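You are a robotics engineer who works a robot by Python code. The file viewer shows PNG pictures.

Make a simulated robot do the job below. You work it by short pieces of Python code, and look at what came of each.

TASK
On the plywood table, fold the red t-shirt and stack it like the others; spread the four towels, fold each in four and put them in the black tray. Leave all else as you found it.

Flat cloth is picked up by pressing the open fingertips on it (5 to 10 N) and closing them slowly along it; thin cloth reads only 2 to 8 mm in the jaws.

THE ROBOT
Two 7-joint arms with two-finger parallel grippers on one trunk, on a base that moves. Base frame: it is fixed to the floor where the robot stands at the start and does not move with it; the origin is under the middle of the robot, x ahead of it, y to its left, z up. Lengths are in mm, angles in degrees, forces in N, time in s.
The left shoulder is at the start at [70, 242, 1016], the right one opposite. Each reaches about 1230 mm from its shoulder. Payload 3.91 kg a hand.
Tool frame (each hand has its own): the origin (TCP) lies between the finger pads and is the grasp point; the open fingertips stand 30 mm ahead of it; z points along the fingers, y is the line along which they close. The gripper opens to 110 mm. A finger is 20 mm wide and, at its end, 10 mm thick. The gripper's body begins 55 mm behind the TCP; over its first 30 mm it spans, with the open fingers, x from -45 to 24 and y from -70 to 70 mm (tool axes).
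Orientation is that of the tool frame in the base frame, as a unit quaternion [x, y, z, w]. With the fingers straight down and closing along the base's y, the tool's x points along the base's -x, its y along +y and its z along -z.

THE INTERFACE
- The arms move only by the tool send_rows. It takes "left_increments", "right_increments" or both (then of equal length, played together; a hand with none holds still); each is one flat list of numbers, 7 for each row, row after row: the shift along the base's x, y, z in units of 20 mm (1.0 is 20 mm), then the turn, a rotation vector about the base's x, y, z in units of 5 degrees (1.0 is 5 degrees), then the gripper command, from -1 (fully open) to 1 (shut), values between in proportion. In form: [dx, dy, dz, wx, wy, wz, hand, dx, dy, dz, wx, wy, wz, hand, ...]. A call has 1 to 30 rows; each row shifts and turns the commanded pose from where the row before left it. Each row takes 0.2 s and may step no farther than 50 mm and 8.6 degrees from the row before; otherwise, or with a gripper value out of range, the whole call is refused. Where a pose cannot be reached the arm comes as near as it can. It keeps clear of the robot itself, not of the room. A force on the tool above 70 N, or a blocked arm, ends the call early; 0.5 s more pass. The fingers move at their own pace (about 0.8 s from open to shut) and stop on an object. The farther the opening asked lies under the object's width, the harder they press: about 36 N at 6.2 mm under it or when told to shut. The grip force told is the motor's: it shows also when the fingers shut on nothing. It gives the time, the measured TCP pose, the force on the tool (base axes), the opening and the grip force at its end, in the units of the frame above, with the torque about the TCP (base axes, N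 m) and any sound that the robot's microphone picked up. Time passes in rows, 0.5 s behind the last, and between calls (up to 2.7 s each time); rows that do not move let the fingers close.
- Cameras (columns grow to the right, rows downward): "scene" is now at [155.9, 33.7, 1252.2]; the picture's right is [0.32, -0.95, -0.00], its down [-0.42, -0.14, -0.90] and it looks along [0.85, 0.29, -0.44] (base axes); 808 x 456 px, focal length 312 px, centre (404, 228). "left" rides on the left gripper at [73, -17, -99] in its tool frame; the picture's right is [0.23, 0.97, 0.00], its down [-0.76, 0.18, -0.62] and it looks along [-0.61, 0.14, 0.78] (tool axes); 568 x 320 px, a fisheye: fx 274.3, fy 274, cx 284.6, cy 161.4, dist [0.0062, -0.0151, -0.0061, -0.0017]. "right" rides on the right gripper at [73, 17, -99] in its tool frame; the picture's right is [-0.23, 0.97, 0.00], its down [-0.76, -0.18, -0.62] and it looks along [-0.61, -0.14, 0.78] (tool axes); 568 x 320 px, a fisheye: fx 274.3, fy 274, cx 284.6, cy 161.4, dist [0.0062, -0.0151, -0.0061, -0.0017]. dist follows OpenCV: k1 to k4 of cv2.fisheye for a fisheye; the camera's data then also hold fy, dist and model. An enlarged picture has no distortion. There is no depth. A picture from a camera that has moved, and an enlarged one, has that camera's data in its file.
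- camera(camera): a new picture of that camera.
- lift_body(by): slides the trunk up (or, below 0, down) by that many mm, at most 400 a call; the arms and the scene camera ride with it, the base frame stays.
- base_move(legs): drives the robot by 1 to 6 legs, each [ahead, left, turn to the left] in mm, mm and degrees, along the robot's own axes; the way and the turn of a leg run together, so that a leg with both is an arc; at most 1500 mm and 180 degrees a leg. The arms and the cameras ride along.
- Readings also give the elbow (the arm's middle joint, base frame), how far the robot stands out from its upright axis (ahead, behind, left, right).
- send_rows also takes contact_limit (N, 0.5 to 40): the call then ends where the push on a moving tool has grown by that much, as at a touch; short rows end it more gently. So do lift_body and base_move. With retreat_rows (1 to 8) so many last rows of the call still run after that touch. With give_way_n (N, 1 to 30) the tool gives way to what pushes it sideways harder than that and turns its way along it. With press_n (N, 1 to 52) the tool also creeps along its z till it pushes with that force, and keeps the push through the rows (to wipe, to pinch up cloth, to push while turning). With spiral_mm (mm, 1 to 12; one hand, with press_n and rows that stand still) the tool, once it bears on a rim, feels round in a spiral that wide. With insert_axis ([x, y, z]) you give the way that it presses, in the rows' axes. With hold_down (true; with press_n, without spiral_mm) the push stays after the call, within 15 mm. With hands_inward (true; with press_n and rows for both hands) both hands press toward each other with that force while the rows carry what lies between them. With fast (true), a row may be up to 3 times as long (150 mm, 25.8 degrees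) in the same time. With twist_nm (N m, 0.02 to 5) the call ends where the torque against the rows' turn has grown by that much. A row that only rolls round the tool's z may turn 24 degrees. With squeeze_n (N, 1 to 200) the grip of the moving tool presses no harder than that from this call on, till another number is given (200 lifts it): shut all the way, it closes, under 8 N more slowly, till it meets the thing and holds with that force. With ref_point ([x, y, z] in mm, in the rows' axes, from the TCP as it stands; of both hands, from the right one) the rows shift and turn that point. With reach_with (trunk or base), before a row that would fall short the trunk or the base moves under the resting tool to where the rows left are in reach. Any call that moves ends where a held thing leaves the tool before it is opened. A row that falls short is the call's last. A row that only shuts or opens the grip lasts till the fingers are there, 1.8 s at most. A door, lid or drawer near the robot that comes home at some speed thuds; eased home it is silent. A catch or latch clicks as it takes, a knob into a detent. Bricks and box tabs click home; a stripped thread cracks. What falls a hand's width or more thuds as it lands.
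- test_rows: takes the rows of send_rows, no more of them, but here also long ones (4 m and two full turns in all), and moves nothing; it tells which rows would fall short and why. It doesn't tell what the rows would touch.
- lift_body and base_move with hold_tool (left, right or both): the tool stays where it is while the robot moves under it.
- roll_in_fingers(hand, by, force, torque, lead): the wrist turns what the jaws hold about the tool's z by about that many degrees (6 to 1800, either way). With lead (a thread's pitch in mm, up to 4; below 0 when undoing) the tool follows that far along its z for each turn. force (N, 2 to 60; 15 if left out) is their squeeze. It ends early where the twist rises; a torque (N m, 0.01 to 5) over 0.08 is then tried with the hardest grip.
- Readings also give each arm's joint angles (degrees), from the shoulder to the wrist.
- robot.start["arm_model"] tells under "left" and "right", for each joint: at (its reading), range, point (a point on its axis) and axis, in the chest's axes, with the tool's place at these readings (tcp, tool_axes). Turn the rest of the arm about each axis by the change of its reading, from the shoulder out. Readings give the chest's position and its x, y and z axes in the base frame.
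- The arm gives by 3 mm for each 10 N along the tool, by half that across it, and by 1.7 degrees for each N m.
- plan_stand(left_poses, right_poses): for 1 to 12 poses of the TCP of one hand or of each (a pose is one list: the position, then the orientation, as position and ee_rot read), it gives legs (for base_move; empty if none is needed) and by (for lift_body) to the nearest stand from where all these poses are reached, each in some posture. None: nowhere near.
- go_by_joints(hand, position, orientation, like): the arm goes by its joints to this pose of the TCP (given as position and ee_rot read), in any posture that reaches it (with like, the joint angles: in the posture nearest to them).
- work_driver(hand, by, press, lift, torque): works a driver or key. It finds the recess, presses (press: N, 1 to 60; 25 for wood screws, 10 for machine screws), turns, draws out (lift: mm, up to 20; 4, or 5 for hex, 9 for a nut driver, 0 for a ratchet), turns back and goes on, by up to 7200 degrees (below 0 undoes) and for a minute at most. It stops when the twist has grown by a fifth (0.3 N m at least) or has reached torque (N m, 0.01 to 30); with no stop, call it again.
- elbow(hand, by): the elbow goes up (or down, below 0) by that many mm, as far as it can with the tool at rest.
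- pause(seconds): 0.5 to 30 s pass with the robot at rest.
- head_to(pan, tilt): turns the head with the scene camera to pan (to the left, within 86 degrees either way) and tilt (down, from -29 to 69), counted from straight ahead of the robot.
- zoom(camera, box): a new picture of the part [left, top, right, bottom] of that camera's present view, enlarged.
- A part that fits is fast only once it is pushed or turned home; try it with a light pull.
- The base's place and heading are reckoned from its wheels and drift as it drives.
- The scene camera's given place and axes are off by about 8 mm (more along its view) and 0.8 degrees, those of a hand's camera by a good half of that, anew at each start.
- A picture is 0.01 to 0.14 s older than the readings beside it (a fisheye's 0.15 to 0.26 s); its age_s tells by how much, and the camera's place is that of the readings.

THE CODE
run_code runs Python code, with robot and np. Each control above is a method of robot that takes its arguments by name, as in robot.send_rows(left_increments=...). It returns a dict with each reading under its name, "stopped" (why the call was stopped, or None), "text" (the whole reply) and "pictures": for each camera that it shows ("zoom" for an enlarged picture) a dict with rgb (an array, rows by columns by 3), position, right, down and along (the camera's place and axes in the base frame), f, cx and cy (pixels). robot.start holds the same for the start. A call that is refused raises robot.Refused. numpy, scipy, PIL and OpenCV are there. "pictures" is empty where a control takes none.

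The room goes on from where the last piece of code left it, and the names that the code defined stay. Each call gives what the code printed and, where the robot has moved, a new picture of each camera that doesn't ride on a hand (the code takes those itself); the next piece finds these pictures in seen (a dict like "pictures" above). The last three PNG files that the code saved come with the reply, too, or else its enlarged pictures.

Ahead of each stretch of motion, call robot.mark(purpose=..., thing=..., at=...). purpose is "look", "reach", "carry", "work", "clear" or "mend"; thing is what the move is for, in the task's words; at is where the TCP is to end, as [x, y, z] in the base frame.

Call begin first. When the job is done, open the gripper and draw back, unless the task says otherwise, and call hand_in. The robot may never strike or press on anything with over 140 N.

Request:
begin()

```text
The code runs in /workdir/runs/start0.
clock: 0.0
left_position: [804.4, 414.2, 1436.7]
left_ee_rot: [0.001, 1.0, -0.001, -0.001]
left_ft_force: [0.0, 0.0, 0.0]
left_moment: [0.0, 0.0, 0.0]
left_opening: 110.0
left_gripper_force: 0.2
left_joint angles: [149.5, 28.1, -138.6, 52.7, 136.4, -111.5, 11.0]
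left_elbow: [342.0, 476.0, 1423.0]
right_position: [613.7, -187.8, 1434.6]
right_ee_rot: [0.0, 1.0, -0.001, -0.001]
right_ft_force: [0.0, 0.0, 0.0]
right_moment: [0.0, 0.0, 0.0]
right_opening: 110.0
right_gripper_force: 0.0
right_joint angles: [160.0, 32.0, -122.8, 85.7, -35.9, 106.6, -135.5]
right_elbow: [252.0, -502.0, 1456.0]
trunk travel left (down, up): [-461.0, 479.0]
robot x, y, heading: [-5.3, -2.7, -0.1]
stands out: [860.0, 270.0, 570.0, 600.0]
chest position: [8.1, 0.6, 1015.6]
chest axes: [[1.0, -0.0001, -0.008], [0.0001, 1.0, -0.0006], [0.008, 0.0006, 1.0]]
head pan, tilt: [18.9, 25.7]
at 0 s; pictures: scene
```

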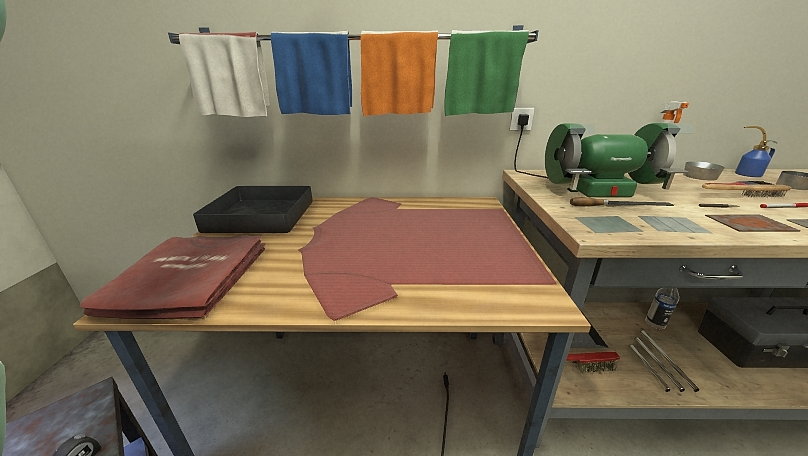

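```python
import json
s=robot.start
for k,v in s.items():
    if k=='pictures':
        for c,p in v.items():
            print(c,{a:(b if a!='rgb' else b.shape) for a,b in p.items()})
    else: print(k,v)
print([m for m in dir(robot) if not m.startswith('_')])
r=robot.zoom(camera='scene',box=[60,170,340,340])
r=robot.zoom(camera='scene',box=[280,170,600,345])
r=robot.zoom(camera='scene',box=[150,0,560,140])
```

```text
stopped None
text clock: 0.0
left_position: [804.4, 414.2, 1436.7]
left_ee_rot: [0.001, 1.0, -0.001, -0.001]
left_ft_force: [0.0, 0.0, 0.0]
left_moment: [0.0, 0.0, 0.0]
left_opening: 110.0
left_gripper_force: 0.2
left_joint angles: [149.5, 28.1, -138.6, 52.7, 136.4, -111.5, 11.0]
left_elbow: [342.0, 476.0, 1423.0]
right_position: [613.7, -187.8, 1434.6]
right_ee_rot: [0.0, 1.0, -0.001, -0.001]
right_ft_force: [0.0, 0.0, 0.0]
right_moment: [0.0, 0.0, 0.0]
right_opening: 110.0
right_gripper_force: 0.0
right_joint angles: [160.0, 32.0, -122.8, 85.7, -35.9, 106.6, -135.5]
right_elbow: [252.0, -502.0, 1456.0]
trunk travel left (down, up): [-461.0, 479.0]
robot x, y, heading: [-5.3, -2.7, -0.1]
stands out: [860.0, 270.0, 570.0, 600.0]
chest position: [8.1, 0.6, 1015.6]
chest axes: [[1.0, -0.0001, -0.008], [0.0001, 1.0, -0.0006], [0.008, 0.0006, 1.0]]
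head pan, tilt: [18.9, 25.7]
clock 0.0
left_position [804.4, 414.2, 1436.7]
left_ee_rot [0.001, 1.0, -0.001, -0.001]
left_ft_force [0.0, 0.0, 0.0]
left_moment [0.0, 0.0, 0.0]
left_opening 110.0
left_gripper_force 0.2
left_joint angles [149.5, 28.1, -138.6, 52.7, 136.4, -111.5, 11.0]
left_elbow [342.0, 476.0, 1423.0]
right_position [613.7, -187.8, 1434.6]
right_ee_rot [0.0, 1.0, -0.001, -0.001]
right_ft_force [0.0, 0.0, 0.0]
right_moment [0.0, 0.0, 0.0]
right_opening 110.0
right_gripper_force 0.0
right_joint angles [160.0, 32.0, -122.8, 85.7, -35.9, 106.6, -135.5]
right_elbow [252.0, -502.0, 1456.0]
trunk travel left (down, up) [-461.0, 479.0]
robot x, y, heading [-5.3, -2.7, -0.1]
stands out [860.0, 270.0, 570.0, 600.0]
chest position [8.1, 0.6, 1015.6]
chest axes [[1.0, -0.0001, -0.008], [0.0001, 1.0, -0.0006], [0.008, 0.0006, 1.0]]
head pan, tilt [18.9, 25.7]
scene {'position': array([ 155.9,   33.7, 1252.2]), 'right': array([ 0.3243, -0.946 , -0.002 ]), 'down': array([-0.4169, -0.141 , -0.8979]), 'along': array([ 0.8491,  0.292 , -0.4401]), 'f': 312.5, 'cx': 404.0, 'cy': 228.0, 'age_s': 0.05, 'rgb': (456, 808, 3)}
right {'position': array([ 540.1, -170.5, 1534. ]), 'right': array([ 0.2272,  0.9739, -0.0024]), 'down': array([ 0.7617, -0.1762,  0.6235]), 'along': array([ 0.6068, -0.1435, -0.7818]), 'f': 274.3, 'cx': 284.6, 'cy': 161.4, 'fy': 274.0, 'dist': array([ 0.0062, -0.0151, -0.0061, -0.0017]), 'model': 'fisheye', 'age_s': 0.172, 'rgb': (320, 568, 3)}
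left {'position': array([ 730.6,  399.3, 1535.4]), 'right': array([-0.2257,  0.9742, -0.0028]), 'down': array([0.762 , 0.1783, 0.6226]), 'along': array([ 0.607 ,  0.1384, -0.7825]), 'f': 274.3, 'cx': 284.6, 'cy': 161.4, 'fy': 274.0, 'dist': array([ 0.0062, -0.0151, -0.0061, -0.0017]), 'model': 'fisheye', 'age_s': 0.186, 'rgb': (320, 568, 3)}
arm_model {'left': {'at': [149.52, 28.11, -138.57, 52.68, 136.38, -111.46, 10.97], 'range': [[-66.0, 170.0], [-23.0, 147.0], [-147.0, 147.0], [2.0, 144.0], [-164.0, 164.0], [-115.0, 115.0], [-172.0, 172.0]], 'point': [[61.9, 155.3, 1.3], [61.9, 241.9, 1.4], [133.5, 318.3, 125.3], [330.5, 474.8, 410.6], [470.4, 473.3, 496.1], [778.6, 412.6, 624.8], [779.4, 412.6, 569.9]], 'axis': [[0.0, -1.0, -0.0006], [-0.8658, -0.0003, 0.5004], [-0.4413, -0.4707, -0.764], [0.3961, 0.6618, -0.6365], [-0.9079, 0.1786, -0.3792], [-0.1921, -0.9814, -0.0025], [-0.0146, 0.0003, 0.9999]], 'slides': [False, False, False, False, False, False, False], 'tcp': [781.4, 412.6, 434.9], 'tool_axes': [[-0.9999, 0.0018, -0.0146], [0.0018, 1.0, -0.0003], [0.0146, -0.0003, -0.9999]]}, 'right': {'at': [159.97, 31.95, -122.83, 85.74, -35.94, 106.63, -135.49], 'range': [[-66.0, 170.0], [-23.0, 147.0], [-147.0, 147.0], [2.0, 144.0], [-164.0, 164.0], [-115.0, 115.0], [-172.0, 172.0]], 'point': [[61.9, -156.5, 1.1], [61.9, -243.1, 1.1], [108.0, -329.0, 130.7], [240.1, -503.1, 442.1], [357.3, -417.4, 518.4], [587.9, -189.5, 619.0], [588.7, -189.4, 564.0]], 'axis': [[0.0, -1.0, -0.0006], [0.9422, 0.0002, -0.3351], [0.2843, -0.5297, 0.7991], [-0.6956, 0.4597, 0.5521], [0.6791, 0.6715, 0.2964], [-0.7008, 0.7133, -0.0103], [0.0149, 0.0002, -0.9999]], 'slides': [False, False, False, False, False, False, False], 'tcp': [590.7, -189.4, 429.0], 'tool_axes': [[-0.9999, 0.0002, -0.0149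], [0.0002, 1.0, 0.0002], [0.0149, 0.0002, -0.9999]]}}
['Refused', 'start']
at 0 s; pictures: 002_zoom.png, 003_zoom.png, 004_zoom.png
```

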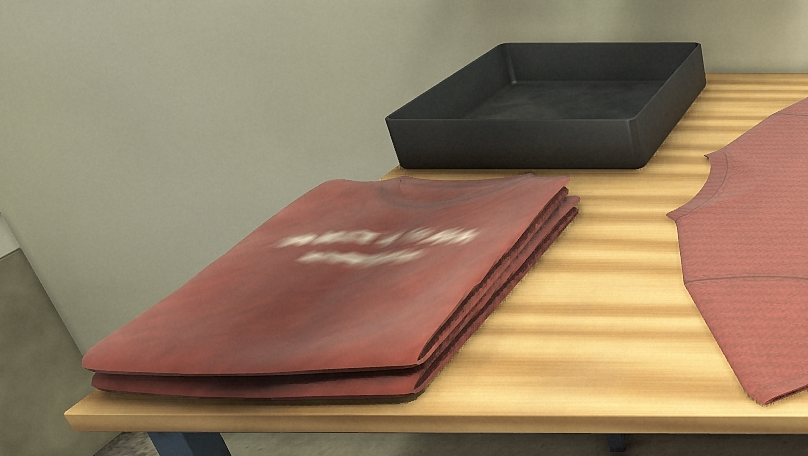

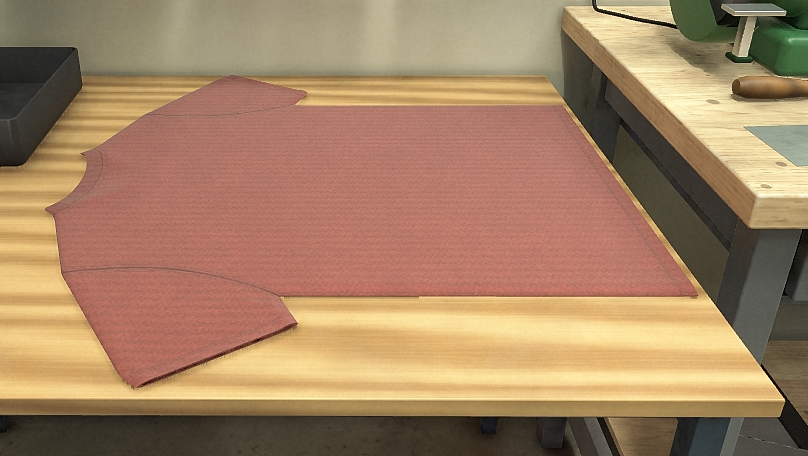

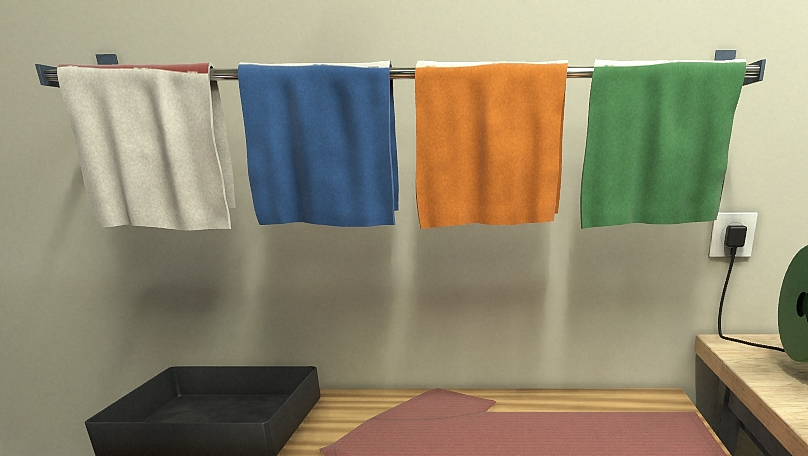

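```python
from PIL import Image
import cv2
def save(p,name,scale=1):
    im=Image.fromarray(np.asarray(p['rgb']).astype(np.uint8))
    if scale!=1: im=im.resize((int(im.width*scale),int(im.height*scale)),Image.LANCZOS)
    im.save(name)
S0=robot.start['pictures']
r=robot.zoom(camera='scene',box=[160,15,360,128]); save(r['pictures']['zoom'],'a.png',1.5)
r=robot.zoom(camera='scene',box=[350,15,550,128]); save(r['pictures']['zoom'],'b.png',1.5)
L=robot.camera(camera='left')['pictures']['left'];R=robot.camera(camera='right')['pictures']['right']
im=np.vstack([L['rgb'],R['rgb']]); save({'rgb':im},'c.png',2)
```

```text
at 0 s; pictures: a.png, b.png, c.png
```

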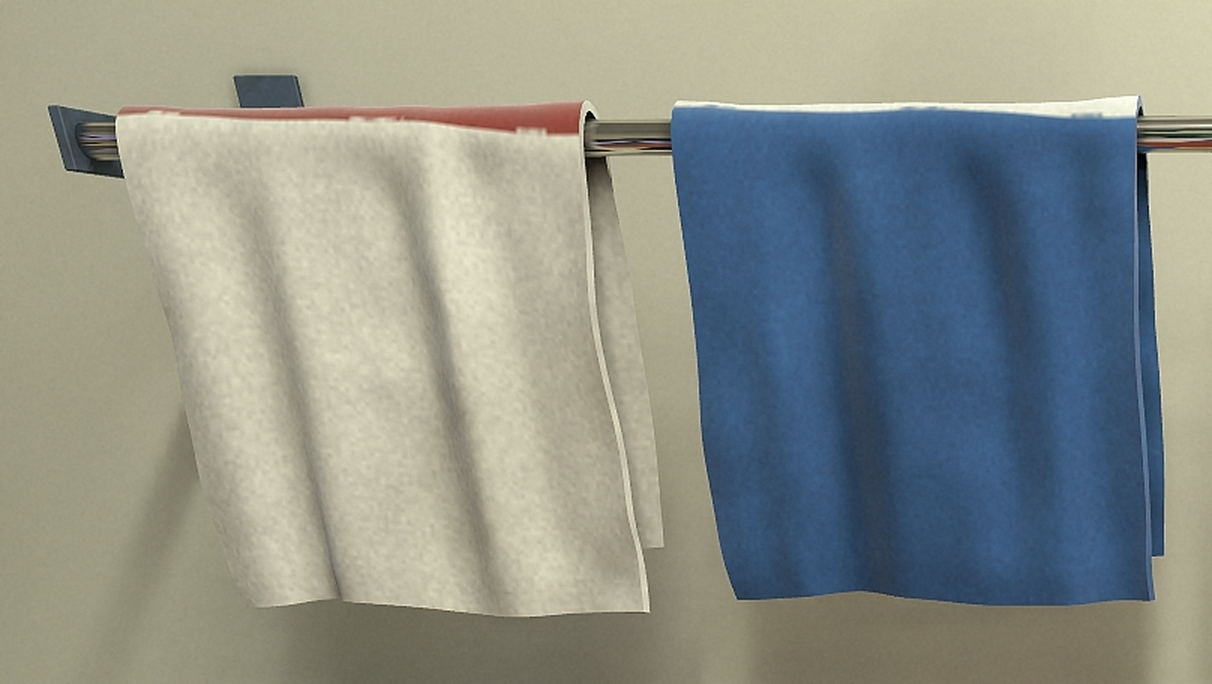

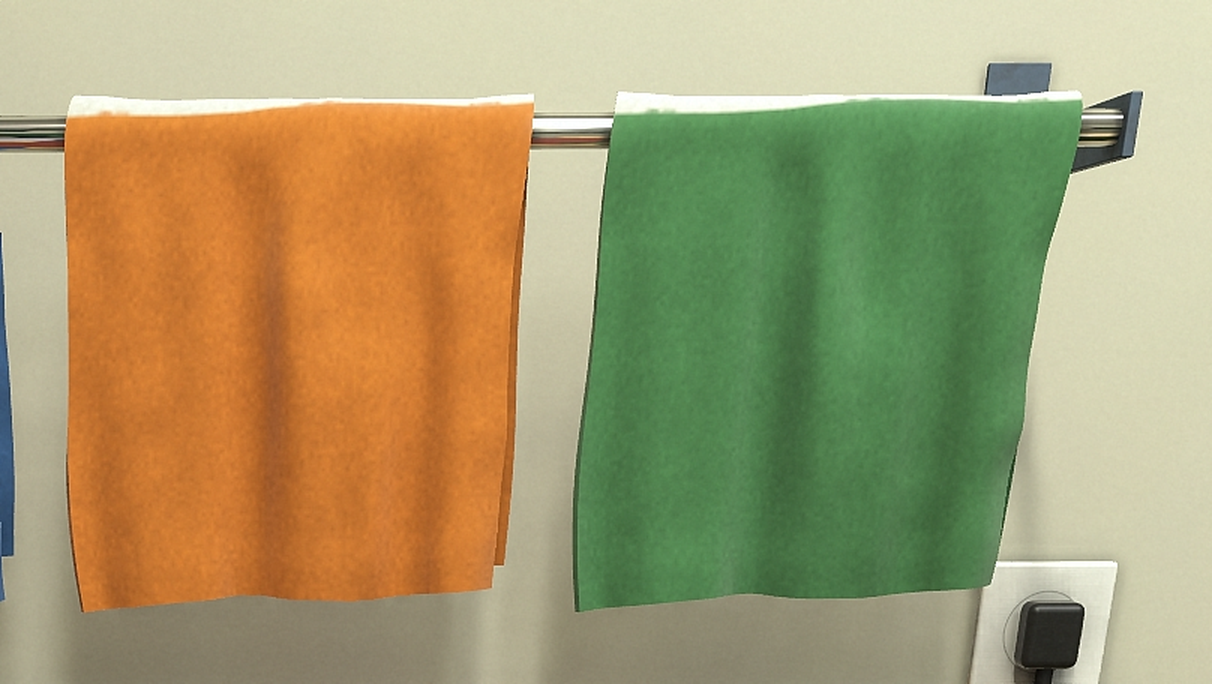

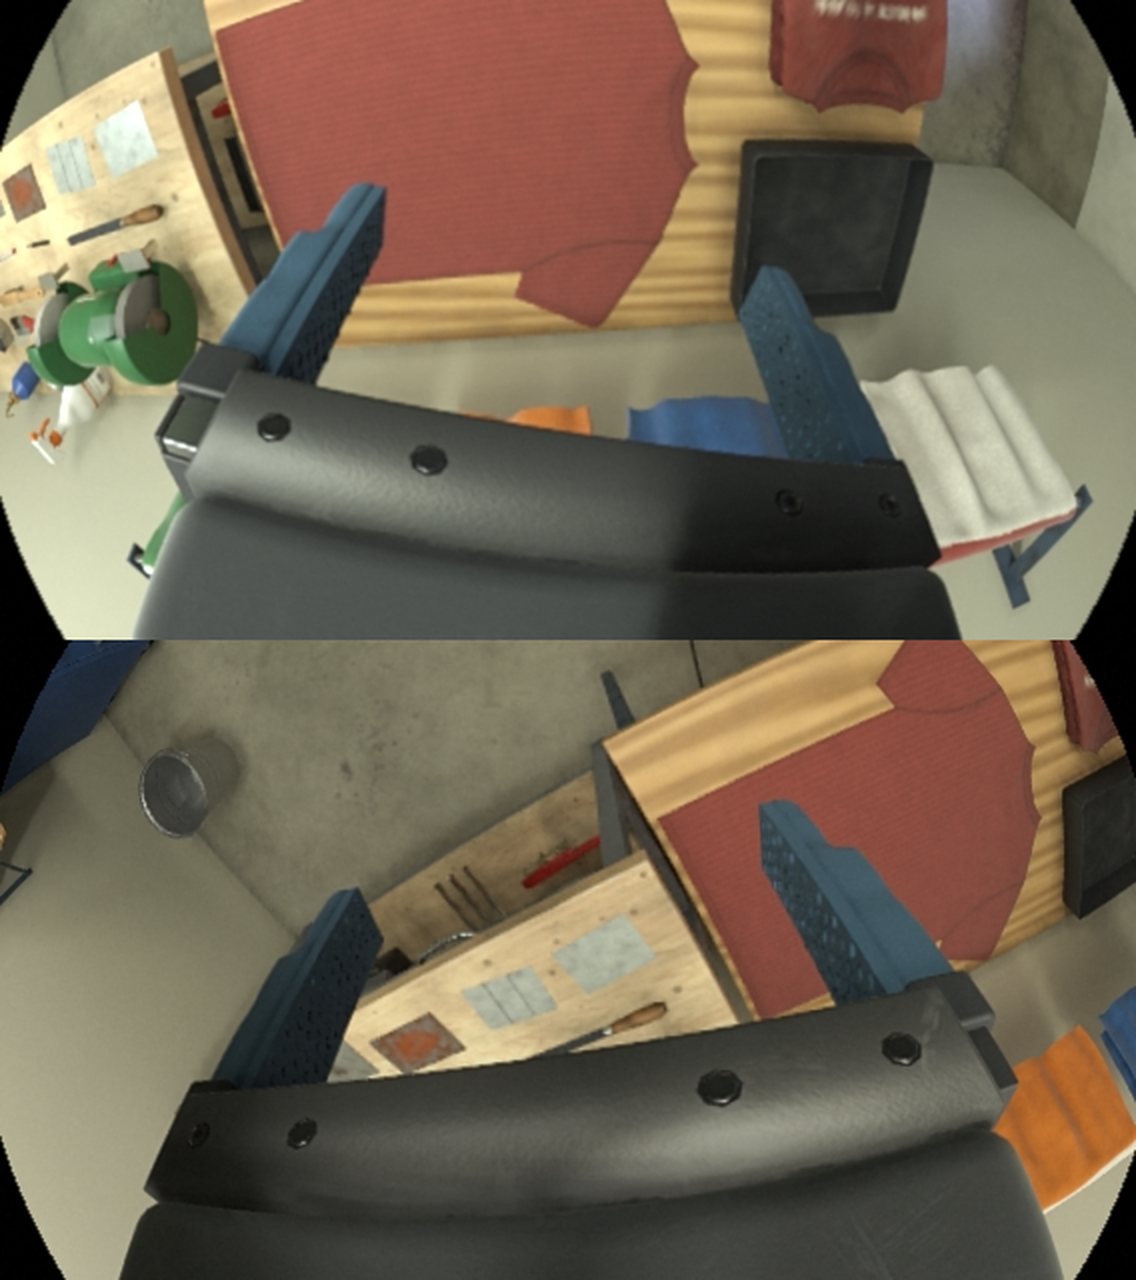

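```python
def ray(p,u,v):
    if p.get('model')=='fisheye':
        K=np.array([[p['f'],0,p['cx']],[0,p['fy'],p['cy']],[0,0,1.]])
        xd=(u-p['cx'])/p['f']; yd=(v-p['cy'])/p['fy']; td=np.hypot(xd,yd); k=p['dist']; th=td
        for _ in range(20):
            f=th*(1+k[0]*th**2+k[1]*th**4+k[2]*th**6+k[3]*th**8)-td
            df=1+3*k[0]*th**2+5*k[1]*th**4+7*k[2]*th**6+9*k[3]*th**8
            th-=f/df
        s=np.sin(th)/max(td,1e-9)
        d=xd*s*np.array(p['right'])+yd*s*np.array(p['down'])+np.cos(th)*np.array(p['along'])
    else:
        d=(u-p['cx'])/p['f']*np.array(p['right'])+(v-p['cy'])/p['f']*np.array(p['down'])+np.array(p['along'])
    return np.array(p['position'],float),d/np.linalg.norm(d)
def proj(p,X):
    d=np.array(X,float)-np.array(p['position']); x,y,z=d@np.array(p['right']),d@np.array(p['down']),d@np.array(p['along'])
    if p.get('model')=='fisheye':
        r=np.hypot(x,y); th=np.arctan2(r,z); k=p['dist']
        td=th*(1+k[0]*th**2+k[1]*th**4+k[2]*th**6+k[3]*th**8)
        return np.array([p['cx']+p['f']*td*x/max(r,1e-9),p['cy']+p['fy']*td*y/max(r,1e-9)])
    return np.array([p['cx']+p['f']*x/z,p['cy']+p['f']*y/z])
def tri(*obs):
    A=np.zeros((3,3));b=np.zeros(3);rs=[]
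    for p,u,v in obs:
        o,d=ray(p,u,v);M=np.eye(3)-np.outer(d,d);A+=M;b+=M@o;rs.append((o,M))
    X=np.linalg.solve(A,b)
    return X.round(1),[round(float(np.linalg.norm(M@(X-o))),1) for o,M in rs]
def onz(p,u,v,z):
    o,d=ray(p,u,v);return (o+d*(z-o[2])/d[2]).round(1)
np.set_printoptions(suppress=True,precision=1,linewidth=150)
SC=S0['scene']
print('hem near',tri((SC,556,284),(L,109.5,18),(R,330,90)))
print('table corner',tri((SC,590,325),(R,303,52)))
print('collar near',tri((SC,298,250),(L,349.5,32.5),(R,517.5,53.5)))
print('collar far',tri((SC,313,228),(L,349,82),(R,520.5,89.5)))
print('far sleeve',tri((SC,372,197),(L,299,163.5)))
print('far sleeve2',tri((SC,401,205),(L,258,146.5)))
print('near armpit',tri((SC,391,284),(R,447,33.5)))
print('tray near right top',tri((SC,281,211),(L,372,70.5),(R,532,75)))
print('rail left end',tri((SC,168.5,32.5),(L,543,243)))
print('white bottom left',tri((SC,202,115),(L,496,184)))
print('blue bottom right',tri((SC,351,114),(L,314.5,204.5),(R,550,188)))
print('orange bottom left',tri((SC,363.5,116),(L,294,203.5),(R,542,194)))
```

```text
hem near (array([ 898.9, -115.8,  769.2]), [5.6, 4.0, 4.1])
table corner (array([ 757. , -172. ,  778.7]), [1.6, 1.6])
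collar near (array([834.1, 608.3, 775.3]), [2.8, 3.0, 3.8])
collar far (array([982.9, 654.9, 774.4]), [3.4, 2.5, 5.5])
far sleeve (array([1319.7,  583.7,  775. ]), [2.8, 2.8])
far sleeve2 (array([1278.1,  431.6,  773.8]), [0.8, 0.8])
near armpit (array([757.6, 276.7, 777.7]), [1.1, 1.1])
tray near right top (array([900.2, 680.7, 846.6]), [27.5, 6.8, 26.1])
rail left end (array([ 959.7, 1035.7, 1358.5]), [10.8, 10.8])
white bottom left (array([ 991.6, 1034.7, 1129. ]), [6.2, 6.2])
blue bottom right (array([1139.9,  559.4, 1139.4]), [4.2, 1.6, 5.6])
orange bottom left (array([1152.1,  518.7, 1136.1]), [6.8, 3.8, 10.0])
at 0 s; pictures: none, as the robot has not moved
```

```python
ZT=772
pts={'NL':(74,324),'NR':(590,325),'FR':(498,198),'F2':(313,198.5)}
P={k:onz(SC,*v,ZT) for k,v in pts.items()};print(P)
e=P['NL']-P['NR'];print(np.degrees(np.arctan2(-e[0],e[1])),np.linalg.norm(e))
def projN(p,X):
    d=X-np.array(p['position']); x,y,z=d@np.array(p['right']),d@np.array(p['down']),d@np.array(p['along'])
    if p.get('model')=='fisheye':
        r=np.hypot(x,y); th=np.arctan2(r,z); k=p['dist']
        td=th*(1+k[0]*th**2+k[1]*th**4+k[2]*th**6+k[3]*th**8)
        u,v=p['cx']+p['f']*td*x/np.maximum(r,1e-9),p['cy']+p['fy']*td*y/np.maximum(r,1e-9)
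        u[th>1.5]=-10
        return u,v
    u,v=p['cx']+p['f']*x/z,p['cy']+p['f']*y/z
    u[z<=0]=-10
    return u,v
TH=np.radians(18.9)
def TF():
    return np.array([np.cos(TH),np.sin(TH),0]),np.array([-np.sin(TH),np.cos(TH),0])
def T2B(a,b,z):
    A,B=TF();return A*a+B*b+np.array([0,0,z])
def B2T(X):
    A,B=TF();X=np.array(X,float);return np.array([X@A,X@B,X[2]])
def ortho(p,z,arange=(600,1500),brange=(-500,950),s=1.0,grid=100,name=None):
    a=np.arange(arange[1],arange[0],-1/s);b=np.arange(brange[1],brange[0],-1/s)
    Bm,Am=np.meshgrid(b,a);A,B=TF()
    X=Am[...,None]*A+Bm[...,None]*B+np.array([0,0,z])
    u,v=projN(p,X)
    im=cv2.remap(np.asarray(p['rgb']).astype(np.uint8),(u-0.0).astype(np.float32),(v-0.0).astype(np.float32),cv2.INTER_CUBIC)
    if grid:
        ov=im.copy()
        for g in range(int(np.ceil(arange[0]/grid))*grid,int(arange[1]),grid):
            y=int(round((arange[1]-g)*s));cv2.line(ov,(0,y),(im.shape[1],y),(0,255,255),1)
        for g in range(int(np.ceil(brange[0]/grid))*grid,int(brange[1]),grid):
            x=int(round((brange[1]-g)*s));cv2.line(ov,(x,0),(x,im.shape[0]),(0,255,255),1)
        im=cv2.addWeighted(ov,0.35,im,0.65,0)
        for g in range(int(np.ceil(arange[0]/grid))*grid,int(arange[1]),grid):
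            y=int(round((arange[1]-g)*s));cv2.putText(im,str(g),(2,y-2),0,0.45,(255,255,255),1,cv2.LINE_AA)
        for g in range(int(np.ceil(brange[0]/grid))*grid,int(brange[1]),grid):
            x=int(round((brange[1]-g)*s));cv2.putText(im,str(g),(x+2,12),0,0.45,(255,255,255),1,cv2.LINE_AA)
    if name: Image.fromarray(im).save(name)
    return im
ortho(SC,ZT,name='a.png');ortho(L,ZT,name='b.png');ortho(R,ZT,name='c.png')
```

```text
{'NL': array([410.6, 873. , 772. ]), 'NR': array([ 764.6, -176.3,  772. ]), 'FR': array([1492.4,   62.1,  772. ]), 'F2': array([1230.7,  819.9,  772. ])}
18.64273694072541 1107.4052961766076
at 0 s; pictures: a.png, b.png, c.png
```

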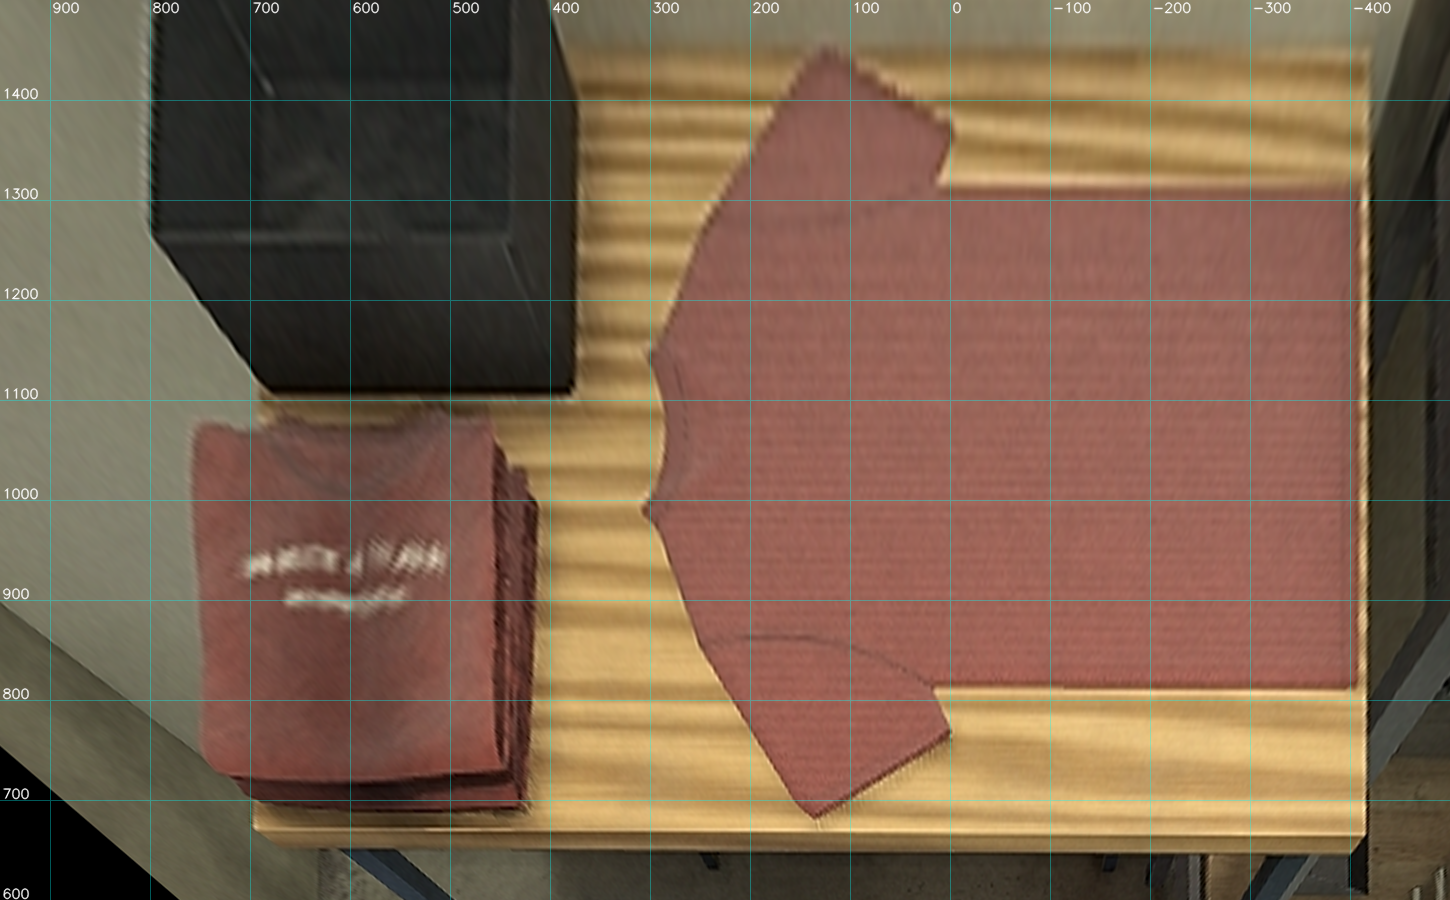

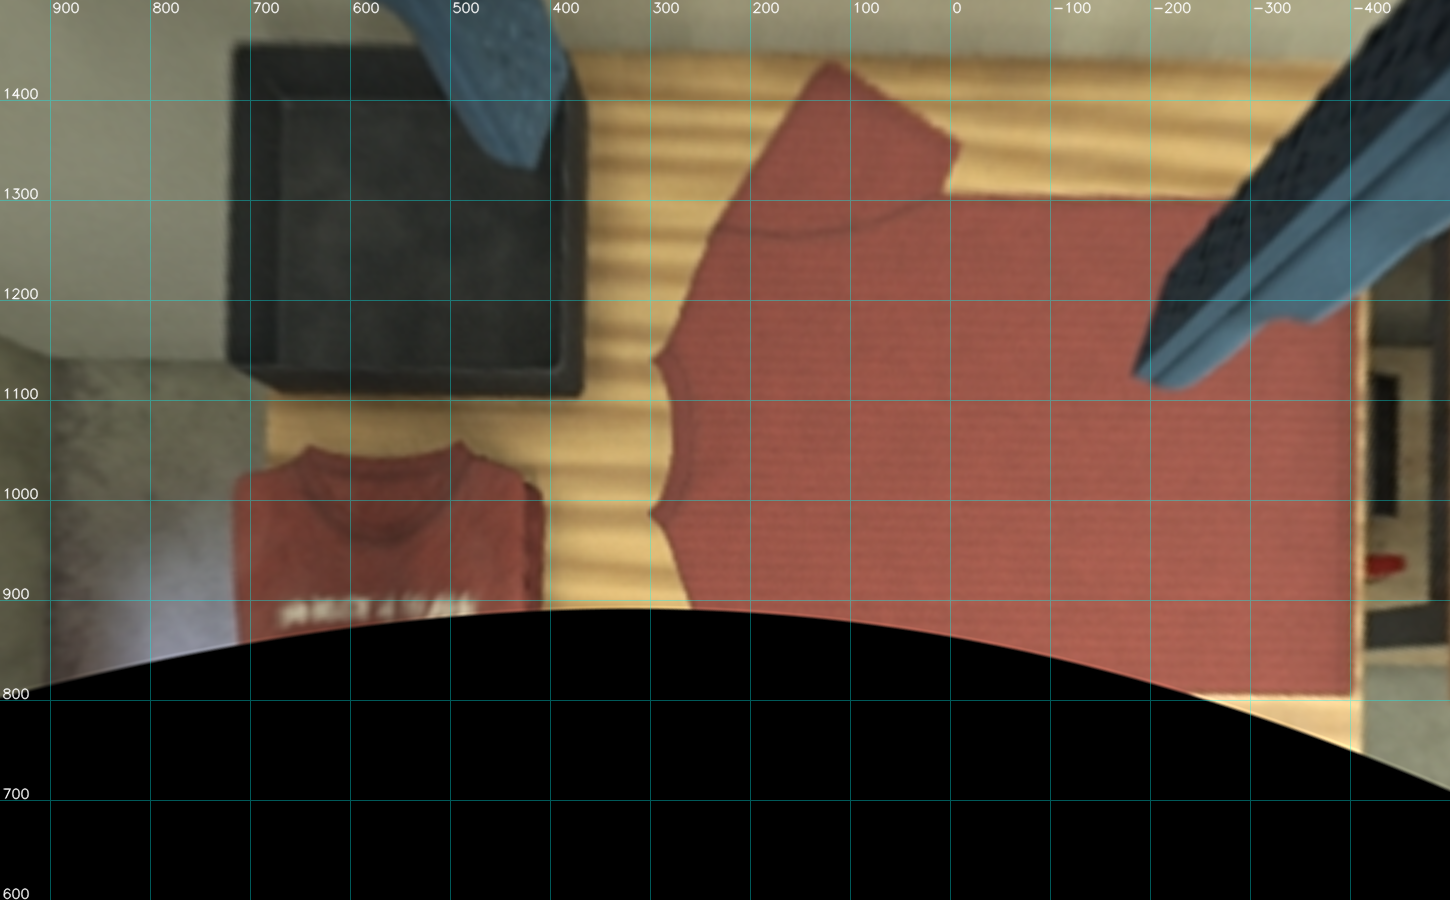

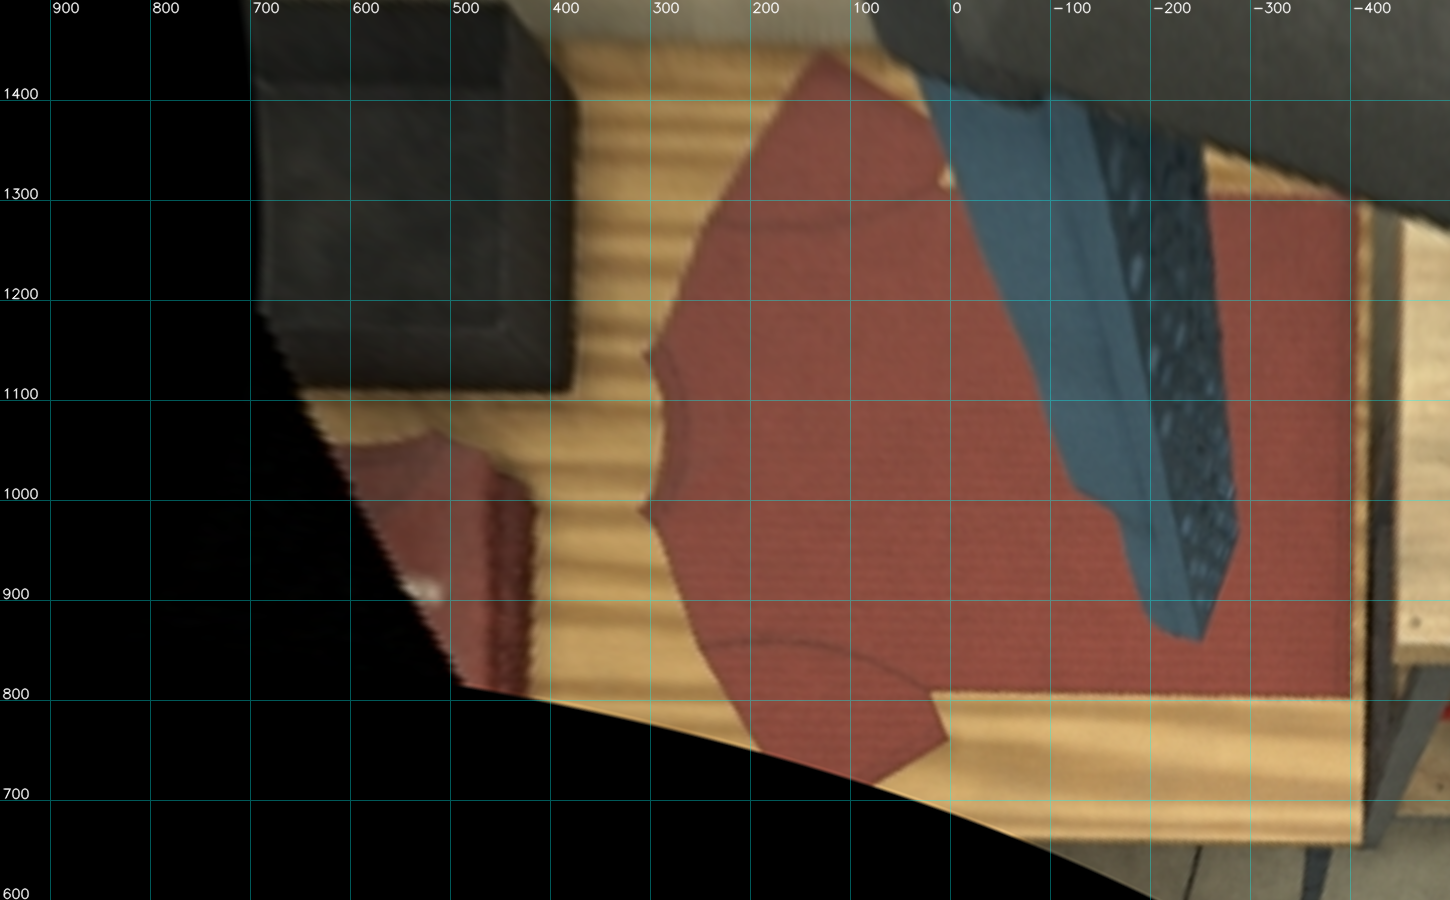

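```python
print('cable',[B2T(onz(SC,u,v,0)).round() for u,v in [(446,375),(448,400),(444,455)]])
print('legs',[B2T(onz(SC,u,v,0)).round() for u,v in [(281,338),(472,338)]])
for z in (250,350,450): print('cart',z,[B2T(onz(SC,u,v,z)).round() for u,v in [(112,377),(122,455),(5,408)]])
for nm,o in {'rail left end':((SC,168.5,32.5),(L,543,243)),'white bl':((SC,202,115),(L,496,184)),'blue br':((SC,351,114),(L,314.5,204.5),(R,550,188)),'orange bl':((SC,363.5,116),(L,294,203.5),(R,542,194)),'bench corner':((SC,578,247),(L,83,25),(R,321,106))}.items():
    X,e=tri(*o);print(nm,B2T(X).round(),e)
Z1=robot.zoom(camera='scene',box=[70,225,280,335])['pictures']['zoom'];save(Z1,'a.png',1.6)
Z2=robot.zoom(camera='scene',box=[290,245,425,325])['pictures']['zoom'];save(Z2,'b.png',1.6)
Z3=robot.zoom(camera='scene',box=[0,320,600,456])['pictures']['zoom'];save(Z3,'c.png',1.6)
```

```text
cable [array([1161., -211.,    0.]), array([1037., -204.,    0.]), array([ 821., -163.,    0.])]
legs [array([1390.,  637.,    0.]), array([1388., -376.,    0.])]
cart 250 [array([ 954., 1065.,  250.]), array([689., 813., 250.]), array([ 834., 1324.,  250.])]
cart 350 [array([875., 957., 350.]), array([636., 730., 350.]), array([ 767., 1190.,  350.])]
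cart 450 [array([795., 848., 450.]), array([584., 647., 450.]), array([ 699., 1056.,  450.])]
rail left end [1243.  669. 1358.] [10.8, 10.8]
white bl [1273.  658. 1129.] [6.2, 6.2]
blue br [1260.  160. 1139.] [4.2, 1.6, 5.6]
orange bl [1258.  118. 1136.] [6.8, 3.8, 10.0]
bench corner [ 799. -429.  878.] [8.4, 7.4, 9.7]
at 0 s; pictures: a.png, b.png, c.png
```

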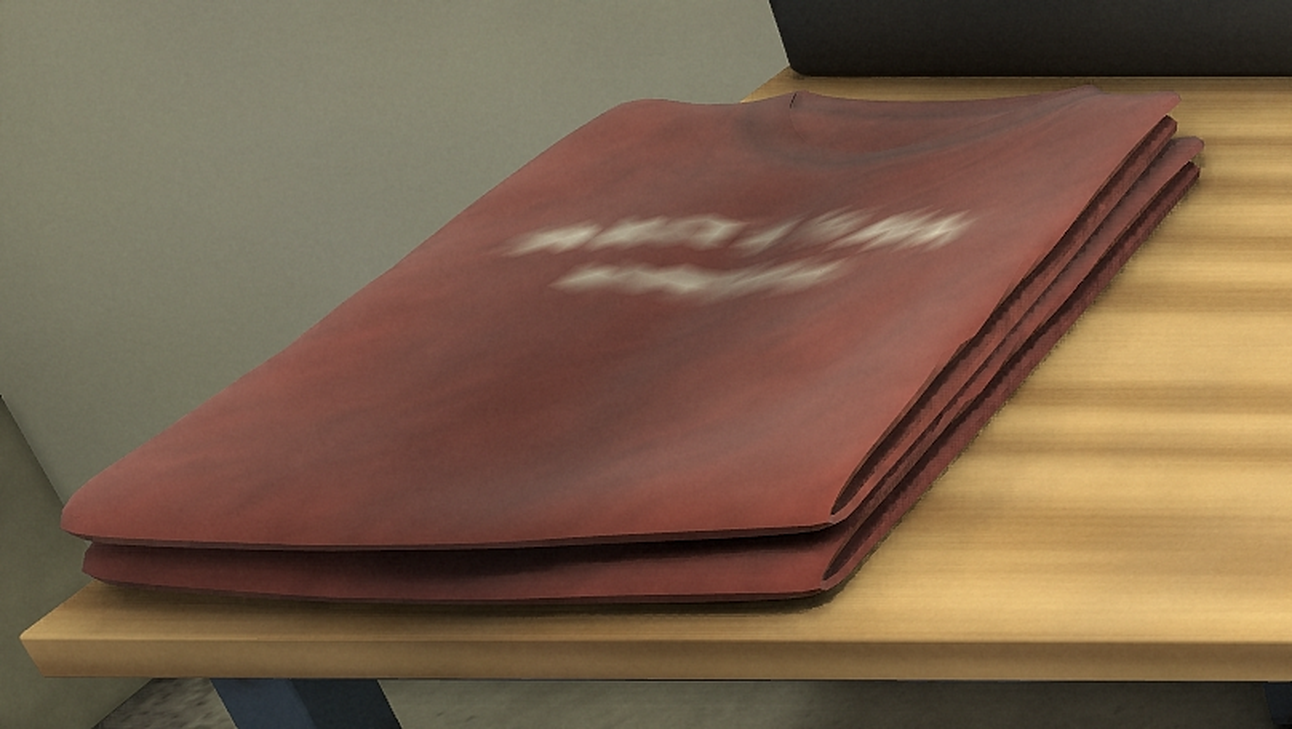

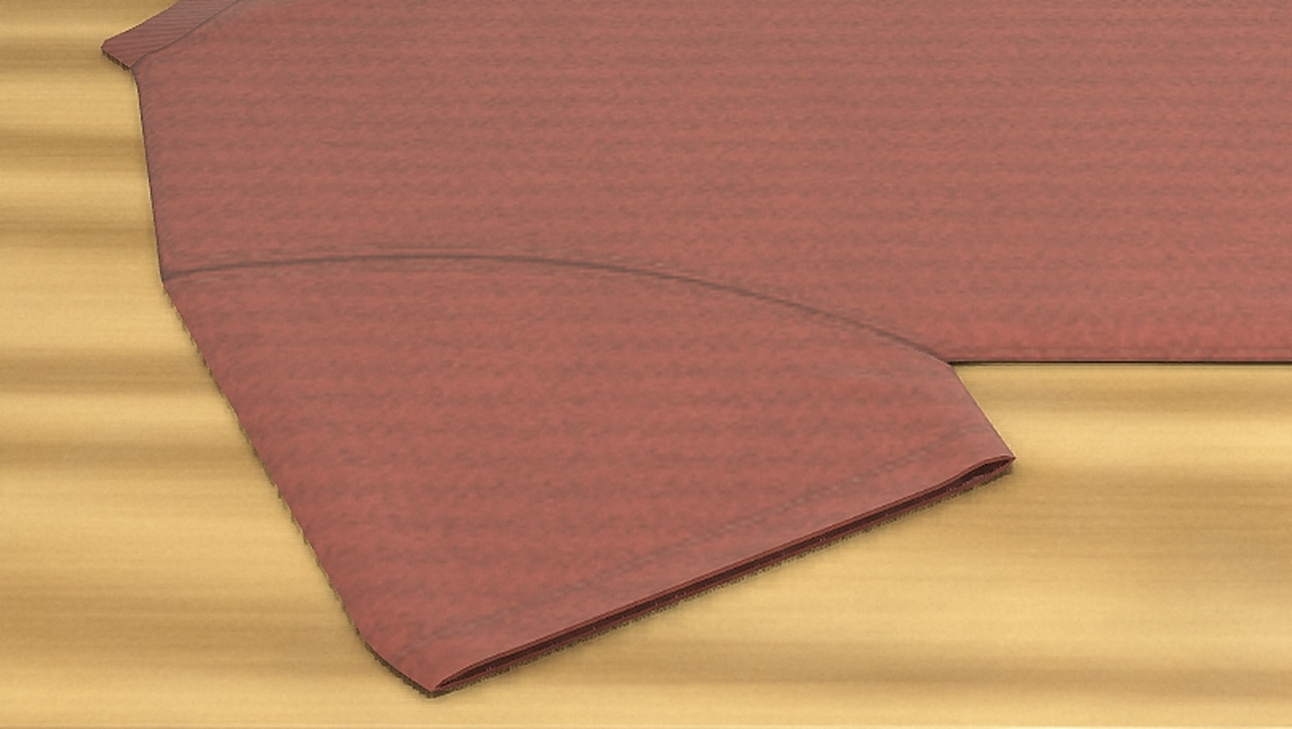

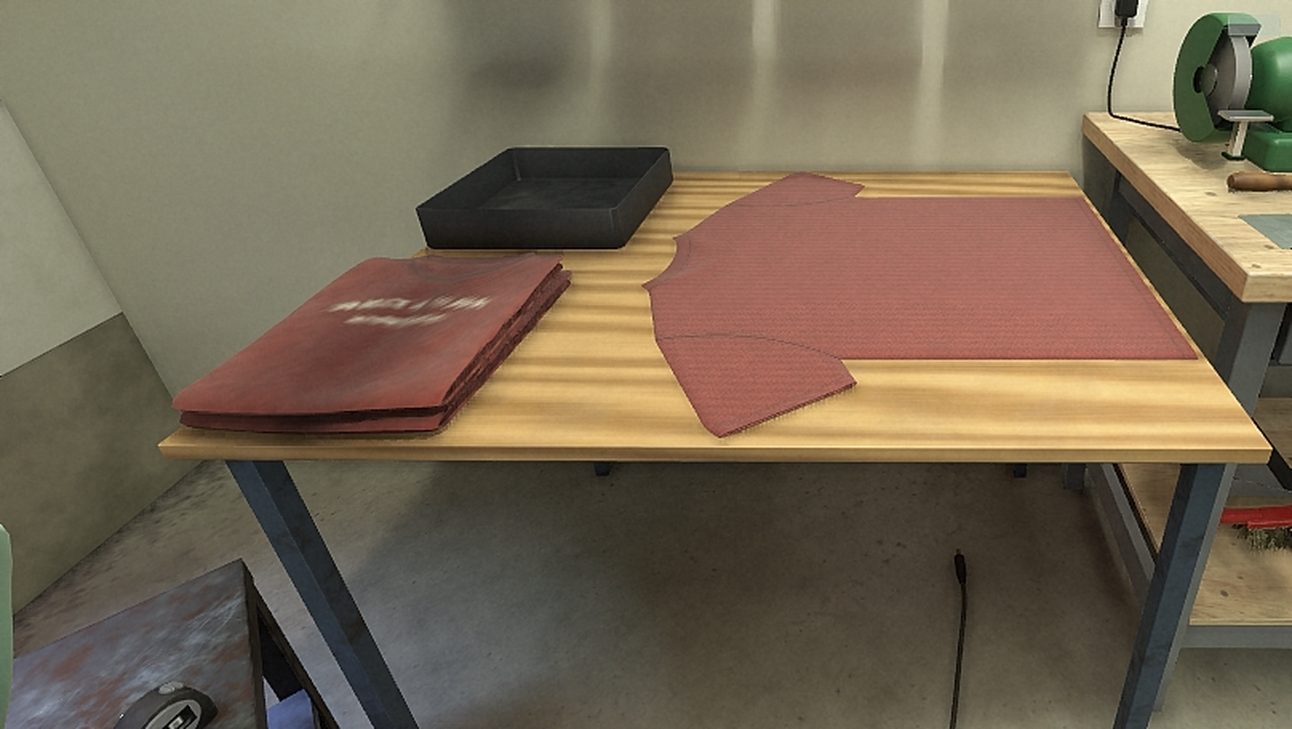

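```python
robot.mark(purpose='look',thing='plywood table and the floor before it',at=[804,414,1637])
r=robot.head_to(pan=0,tilt=48)
r=robot.lift_body(by=200)
print(r['text'])
```

```text
clock: 4.2
left_position: [805.4, 414.2, 1635.7]
left_ee_rot: [0.001, 1.0, -0.001, -0.002]
left_ft_force: [-0.1, -0.2, 0.1]
left_moment: [0.01, -0.01, -0.01]
left_opening: 110.0
left_gripper_force: 0.1
left_joint angles: [149.6, 28.3, -138.5, 53.0, 136.4, -111.5, 11.2]
left_elbow: [341.0, 477.0, 1623.0]
right_position: [614.7, -187.6, 1633.6]
right_ee_rot: [0.0, 1.0, -0.001, -0.002]
right_ft_force: [-0.4, -0.1, 0.2]
right_moment: [0.0, -0.06, 0.01]
right_opening: 110.0
right_gripper_force: 0.0
right_joint angles: [160.0, 32.0, -122.8, 85.9, -35.9, 106.6, -135.4]
right_elbow: [251.0, -503.0, 1656.0]
trunk travel left (down, up): [-661.0, 279.0]
robot x, y, heading: [-5.3, -2.7, -0.1]
stands out: [860.0, 270.0, 570.0, 600.0]
chest position: [9.9, 0.7, 1215.5]
chest axes: [[1.0, -0.0001, -0.0082], [0.0001, 1.0, -0.0006], [0.0082, 0.0006, 1.0]]
head pan, tilt: [0.1, 48.0]
at 4 s; pictures: scene
```

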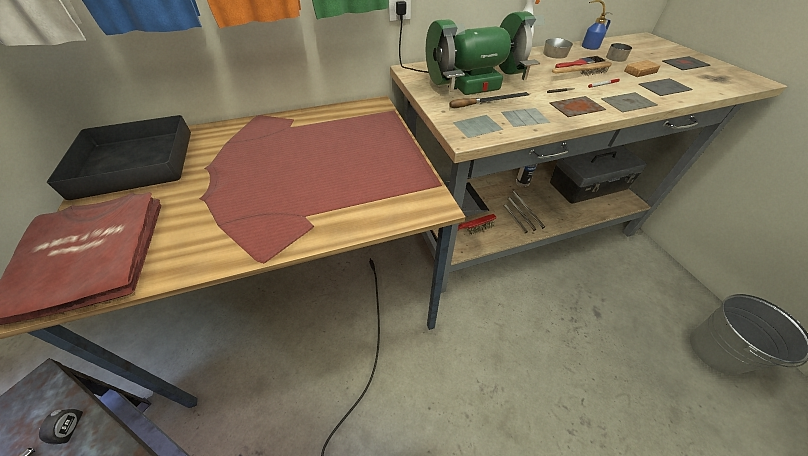

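```python
S1=seen['scene']; print({k:v for k,v in S1.items() if k!='rgb'})
print('cable',[B2T(onz(S1,u,v,0)).round() for u,v in [(372,260),(379,330),(368,385),(335,428),(323,455)]])
print('legs',[B2T(onz(S1,u,v,0)).round() for u,v in [(192,404),(431,328)]])
X,e=tri((SC,112,377),(S1,52,359));print('cart corner',B2T(X),e)
print('cart edge',[B2T(onz(S1,u,v,X[2])).round() for u,v in [(52,359),(148,455),(0,393)]])
for nm,o in {'NR':((SC,590,325),(S1,466,218)),'sleeve tip':((SC,334,320),(S1,264,263)),'hem near':((SC,556,284),(S1,442,186)),'far sleeve':((SC,372,197),(S1,261,115)),'tray nl':((SC,193,214),(S1,47,182)),'tray fr':((SC,311,186),(S1,182,115)),'tray fl':((SC,235,186),(S1,80,129)),'stack top fr':((SC,261,240),(S1,152,193)),'stack top nr':((SC,205,310),(S1,131,282))}.items():
    X,e=tri(*o);print(nm,B2T(X).round(),e)
Z=robot.zoom(camera='scene',box=[250,300,520,456])['pictures']['zoom'];save(Z,'a.png',1.3)
Z4=robot.zoom(camera='scene',box=[0,180,260,330])['pictures']['zoom'];save(Z4,'b.png',1.6)
ortho(S1,ZT,name='c.png')
```

```text
{'position': array([ 147.4,    1. , 1415.3]), 'right': array([ 0., -1.,  0.]), 'down': array([-0.7, -0. , -0.7]), 'along': array([ 0.7,  0. , -0.7]), 'f': 312.5, 'cx': 404.0, 'cy': 228.0, 'age_s': 0.033}
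cable [array([1160., -208.,    0.]), array([ 760., -135.,    0.]), array([544., -26.,   0.]), array([436., 133.,   0.]), array([367., 190.,   0.])]
legs [array([705., 664.,   0.]), array([ 690., -370.,    0.])]
cart corner [788.1 840.6 457.9] [1.1, 1.1]
cart edge [array([787., 841., 458.]), array([434., 526., 458.]), array([724., 943., 458.])]
NR [ 642. -397.  794.] [1.0, 1.0]
sleeve tip [679. 136. 775.] [1.4, 1.4]
hem near [ 789. -391.  789.] [0.6, 0.6]
far sleeve [1442.  121.  774.] [1.7, 1.7]
tray nl [1130.  699.  830.] [1.3, 1.3]
tray fr [1406.  373.  837.] [2.0, 2.0]
tray fl [1437.  707.  827.] [1.1, 1.1]
stack top fr [1100.  472.  746.] [0.4, 0.4]
stack top nr [760. 471. 734.] [1.6, 1.6]
at 4 s; pictures: a.png, b.png, c.png
```

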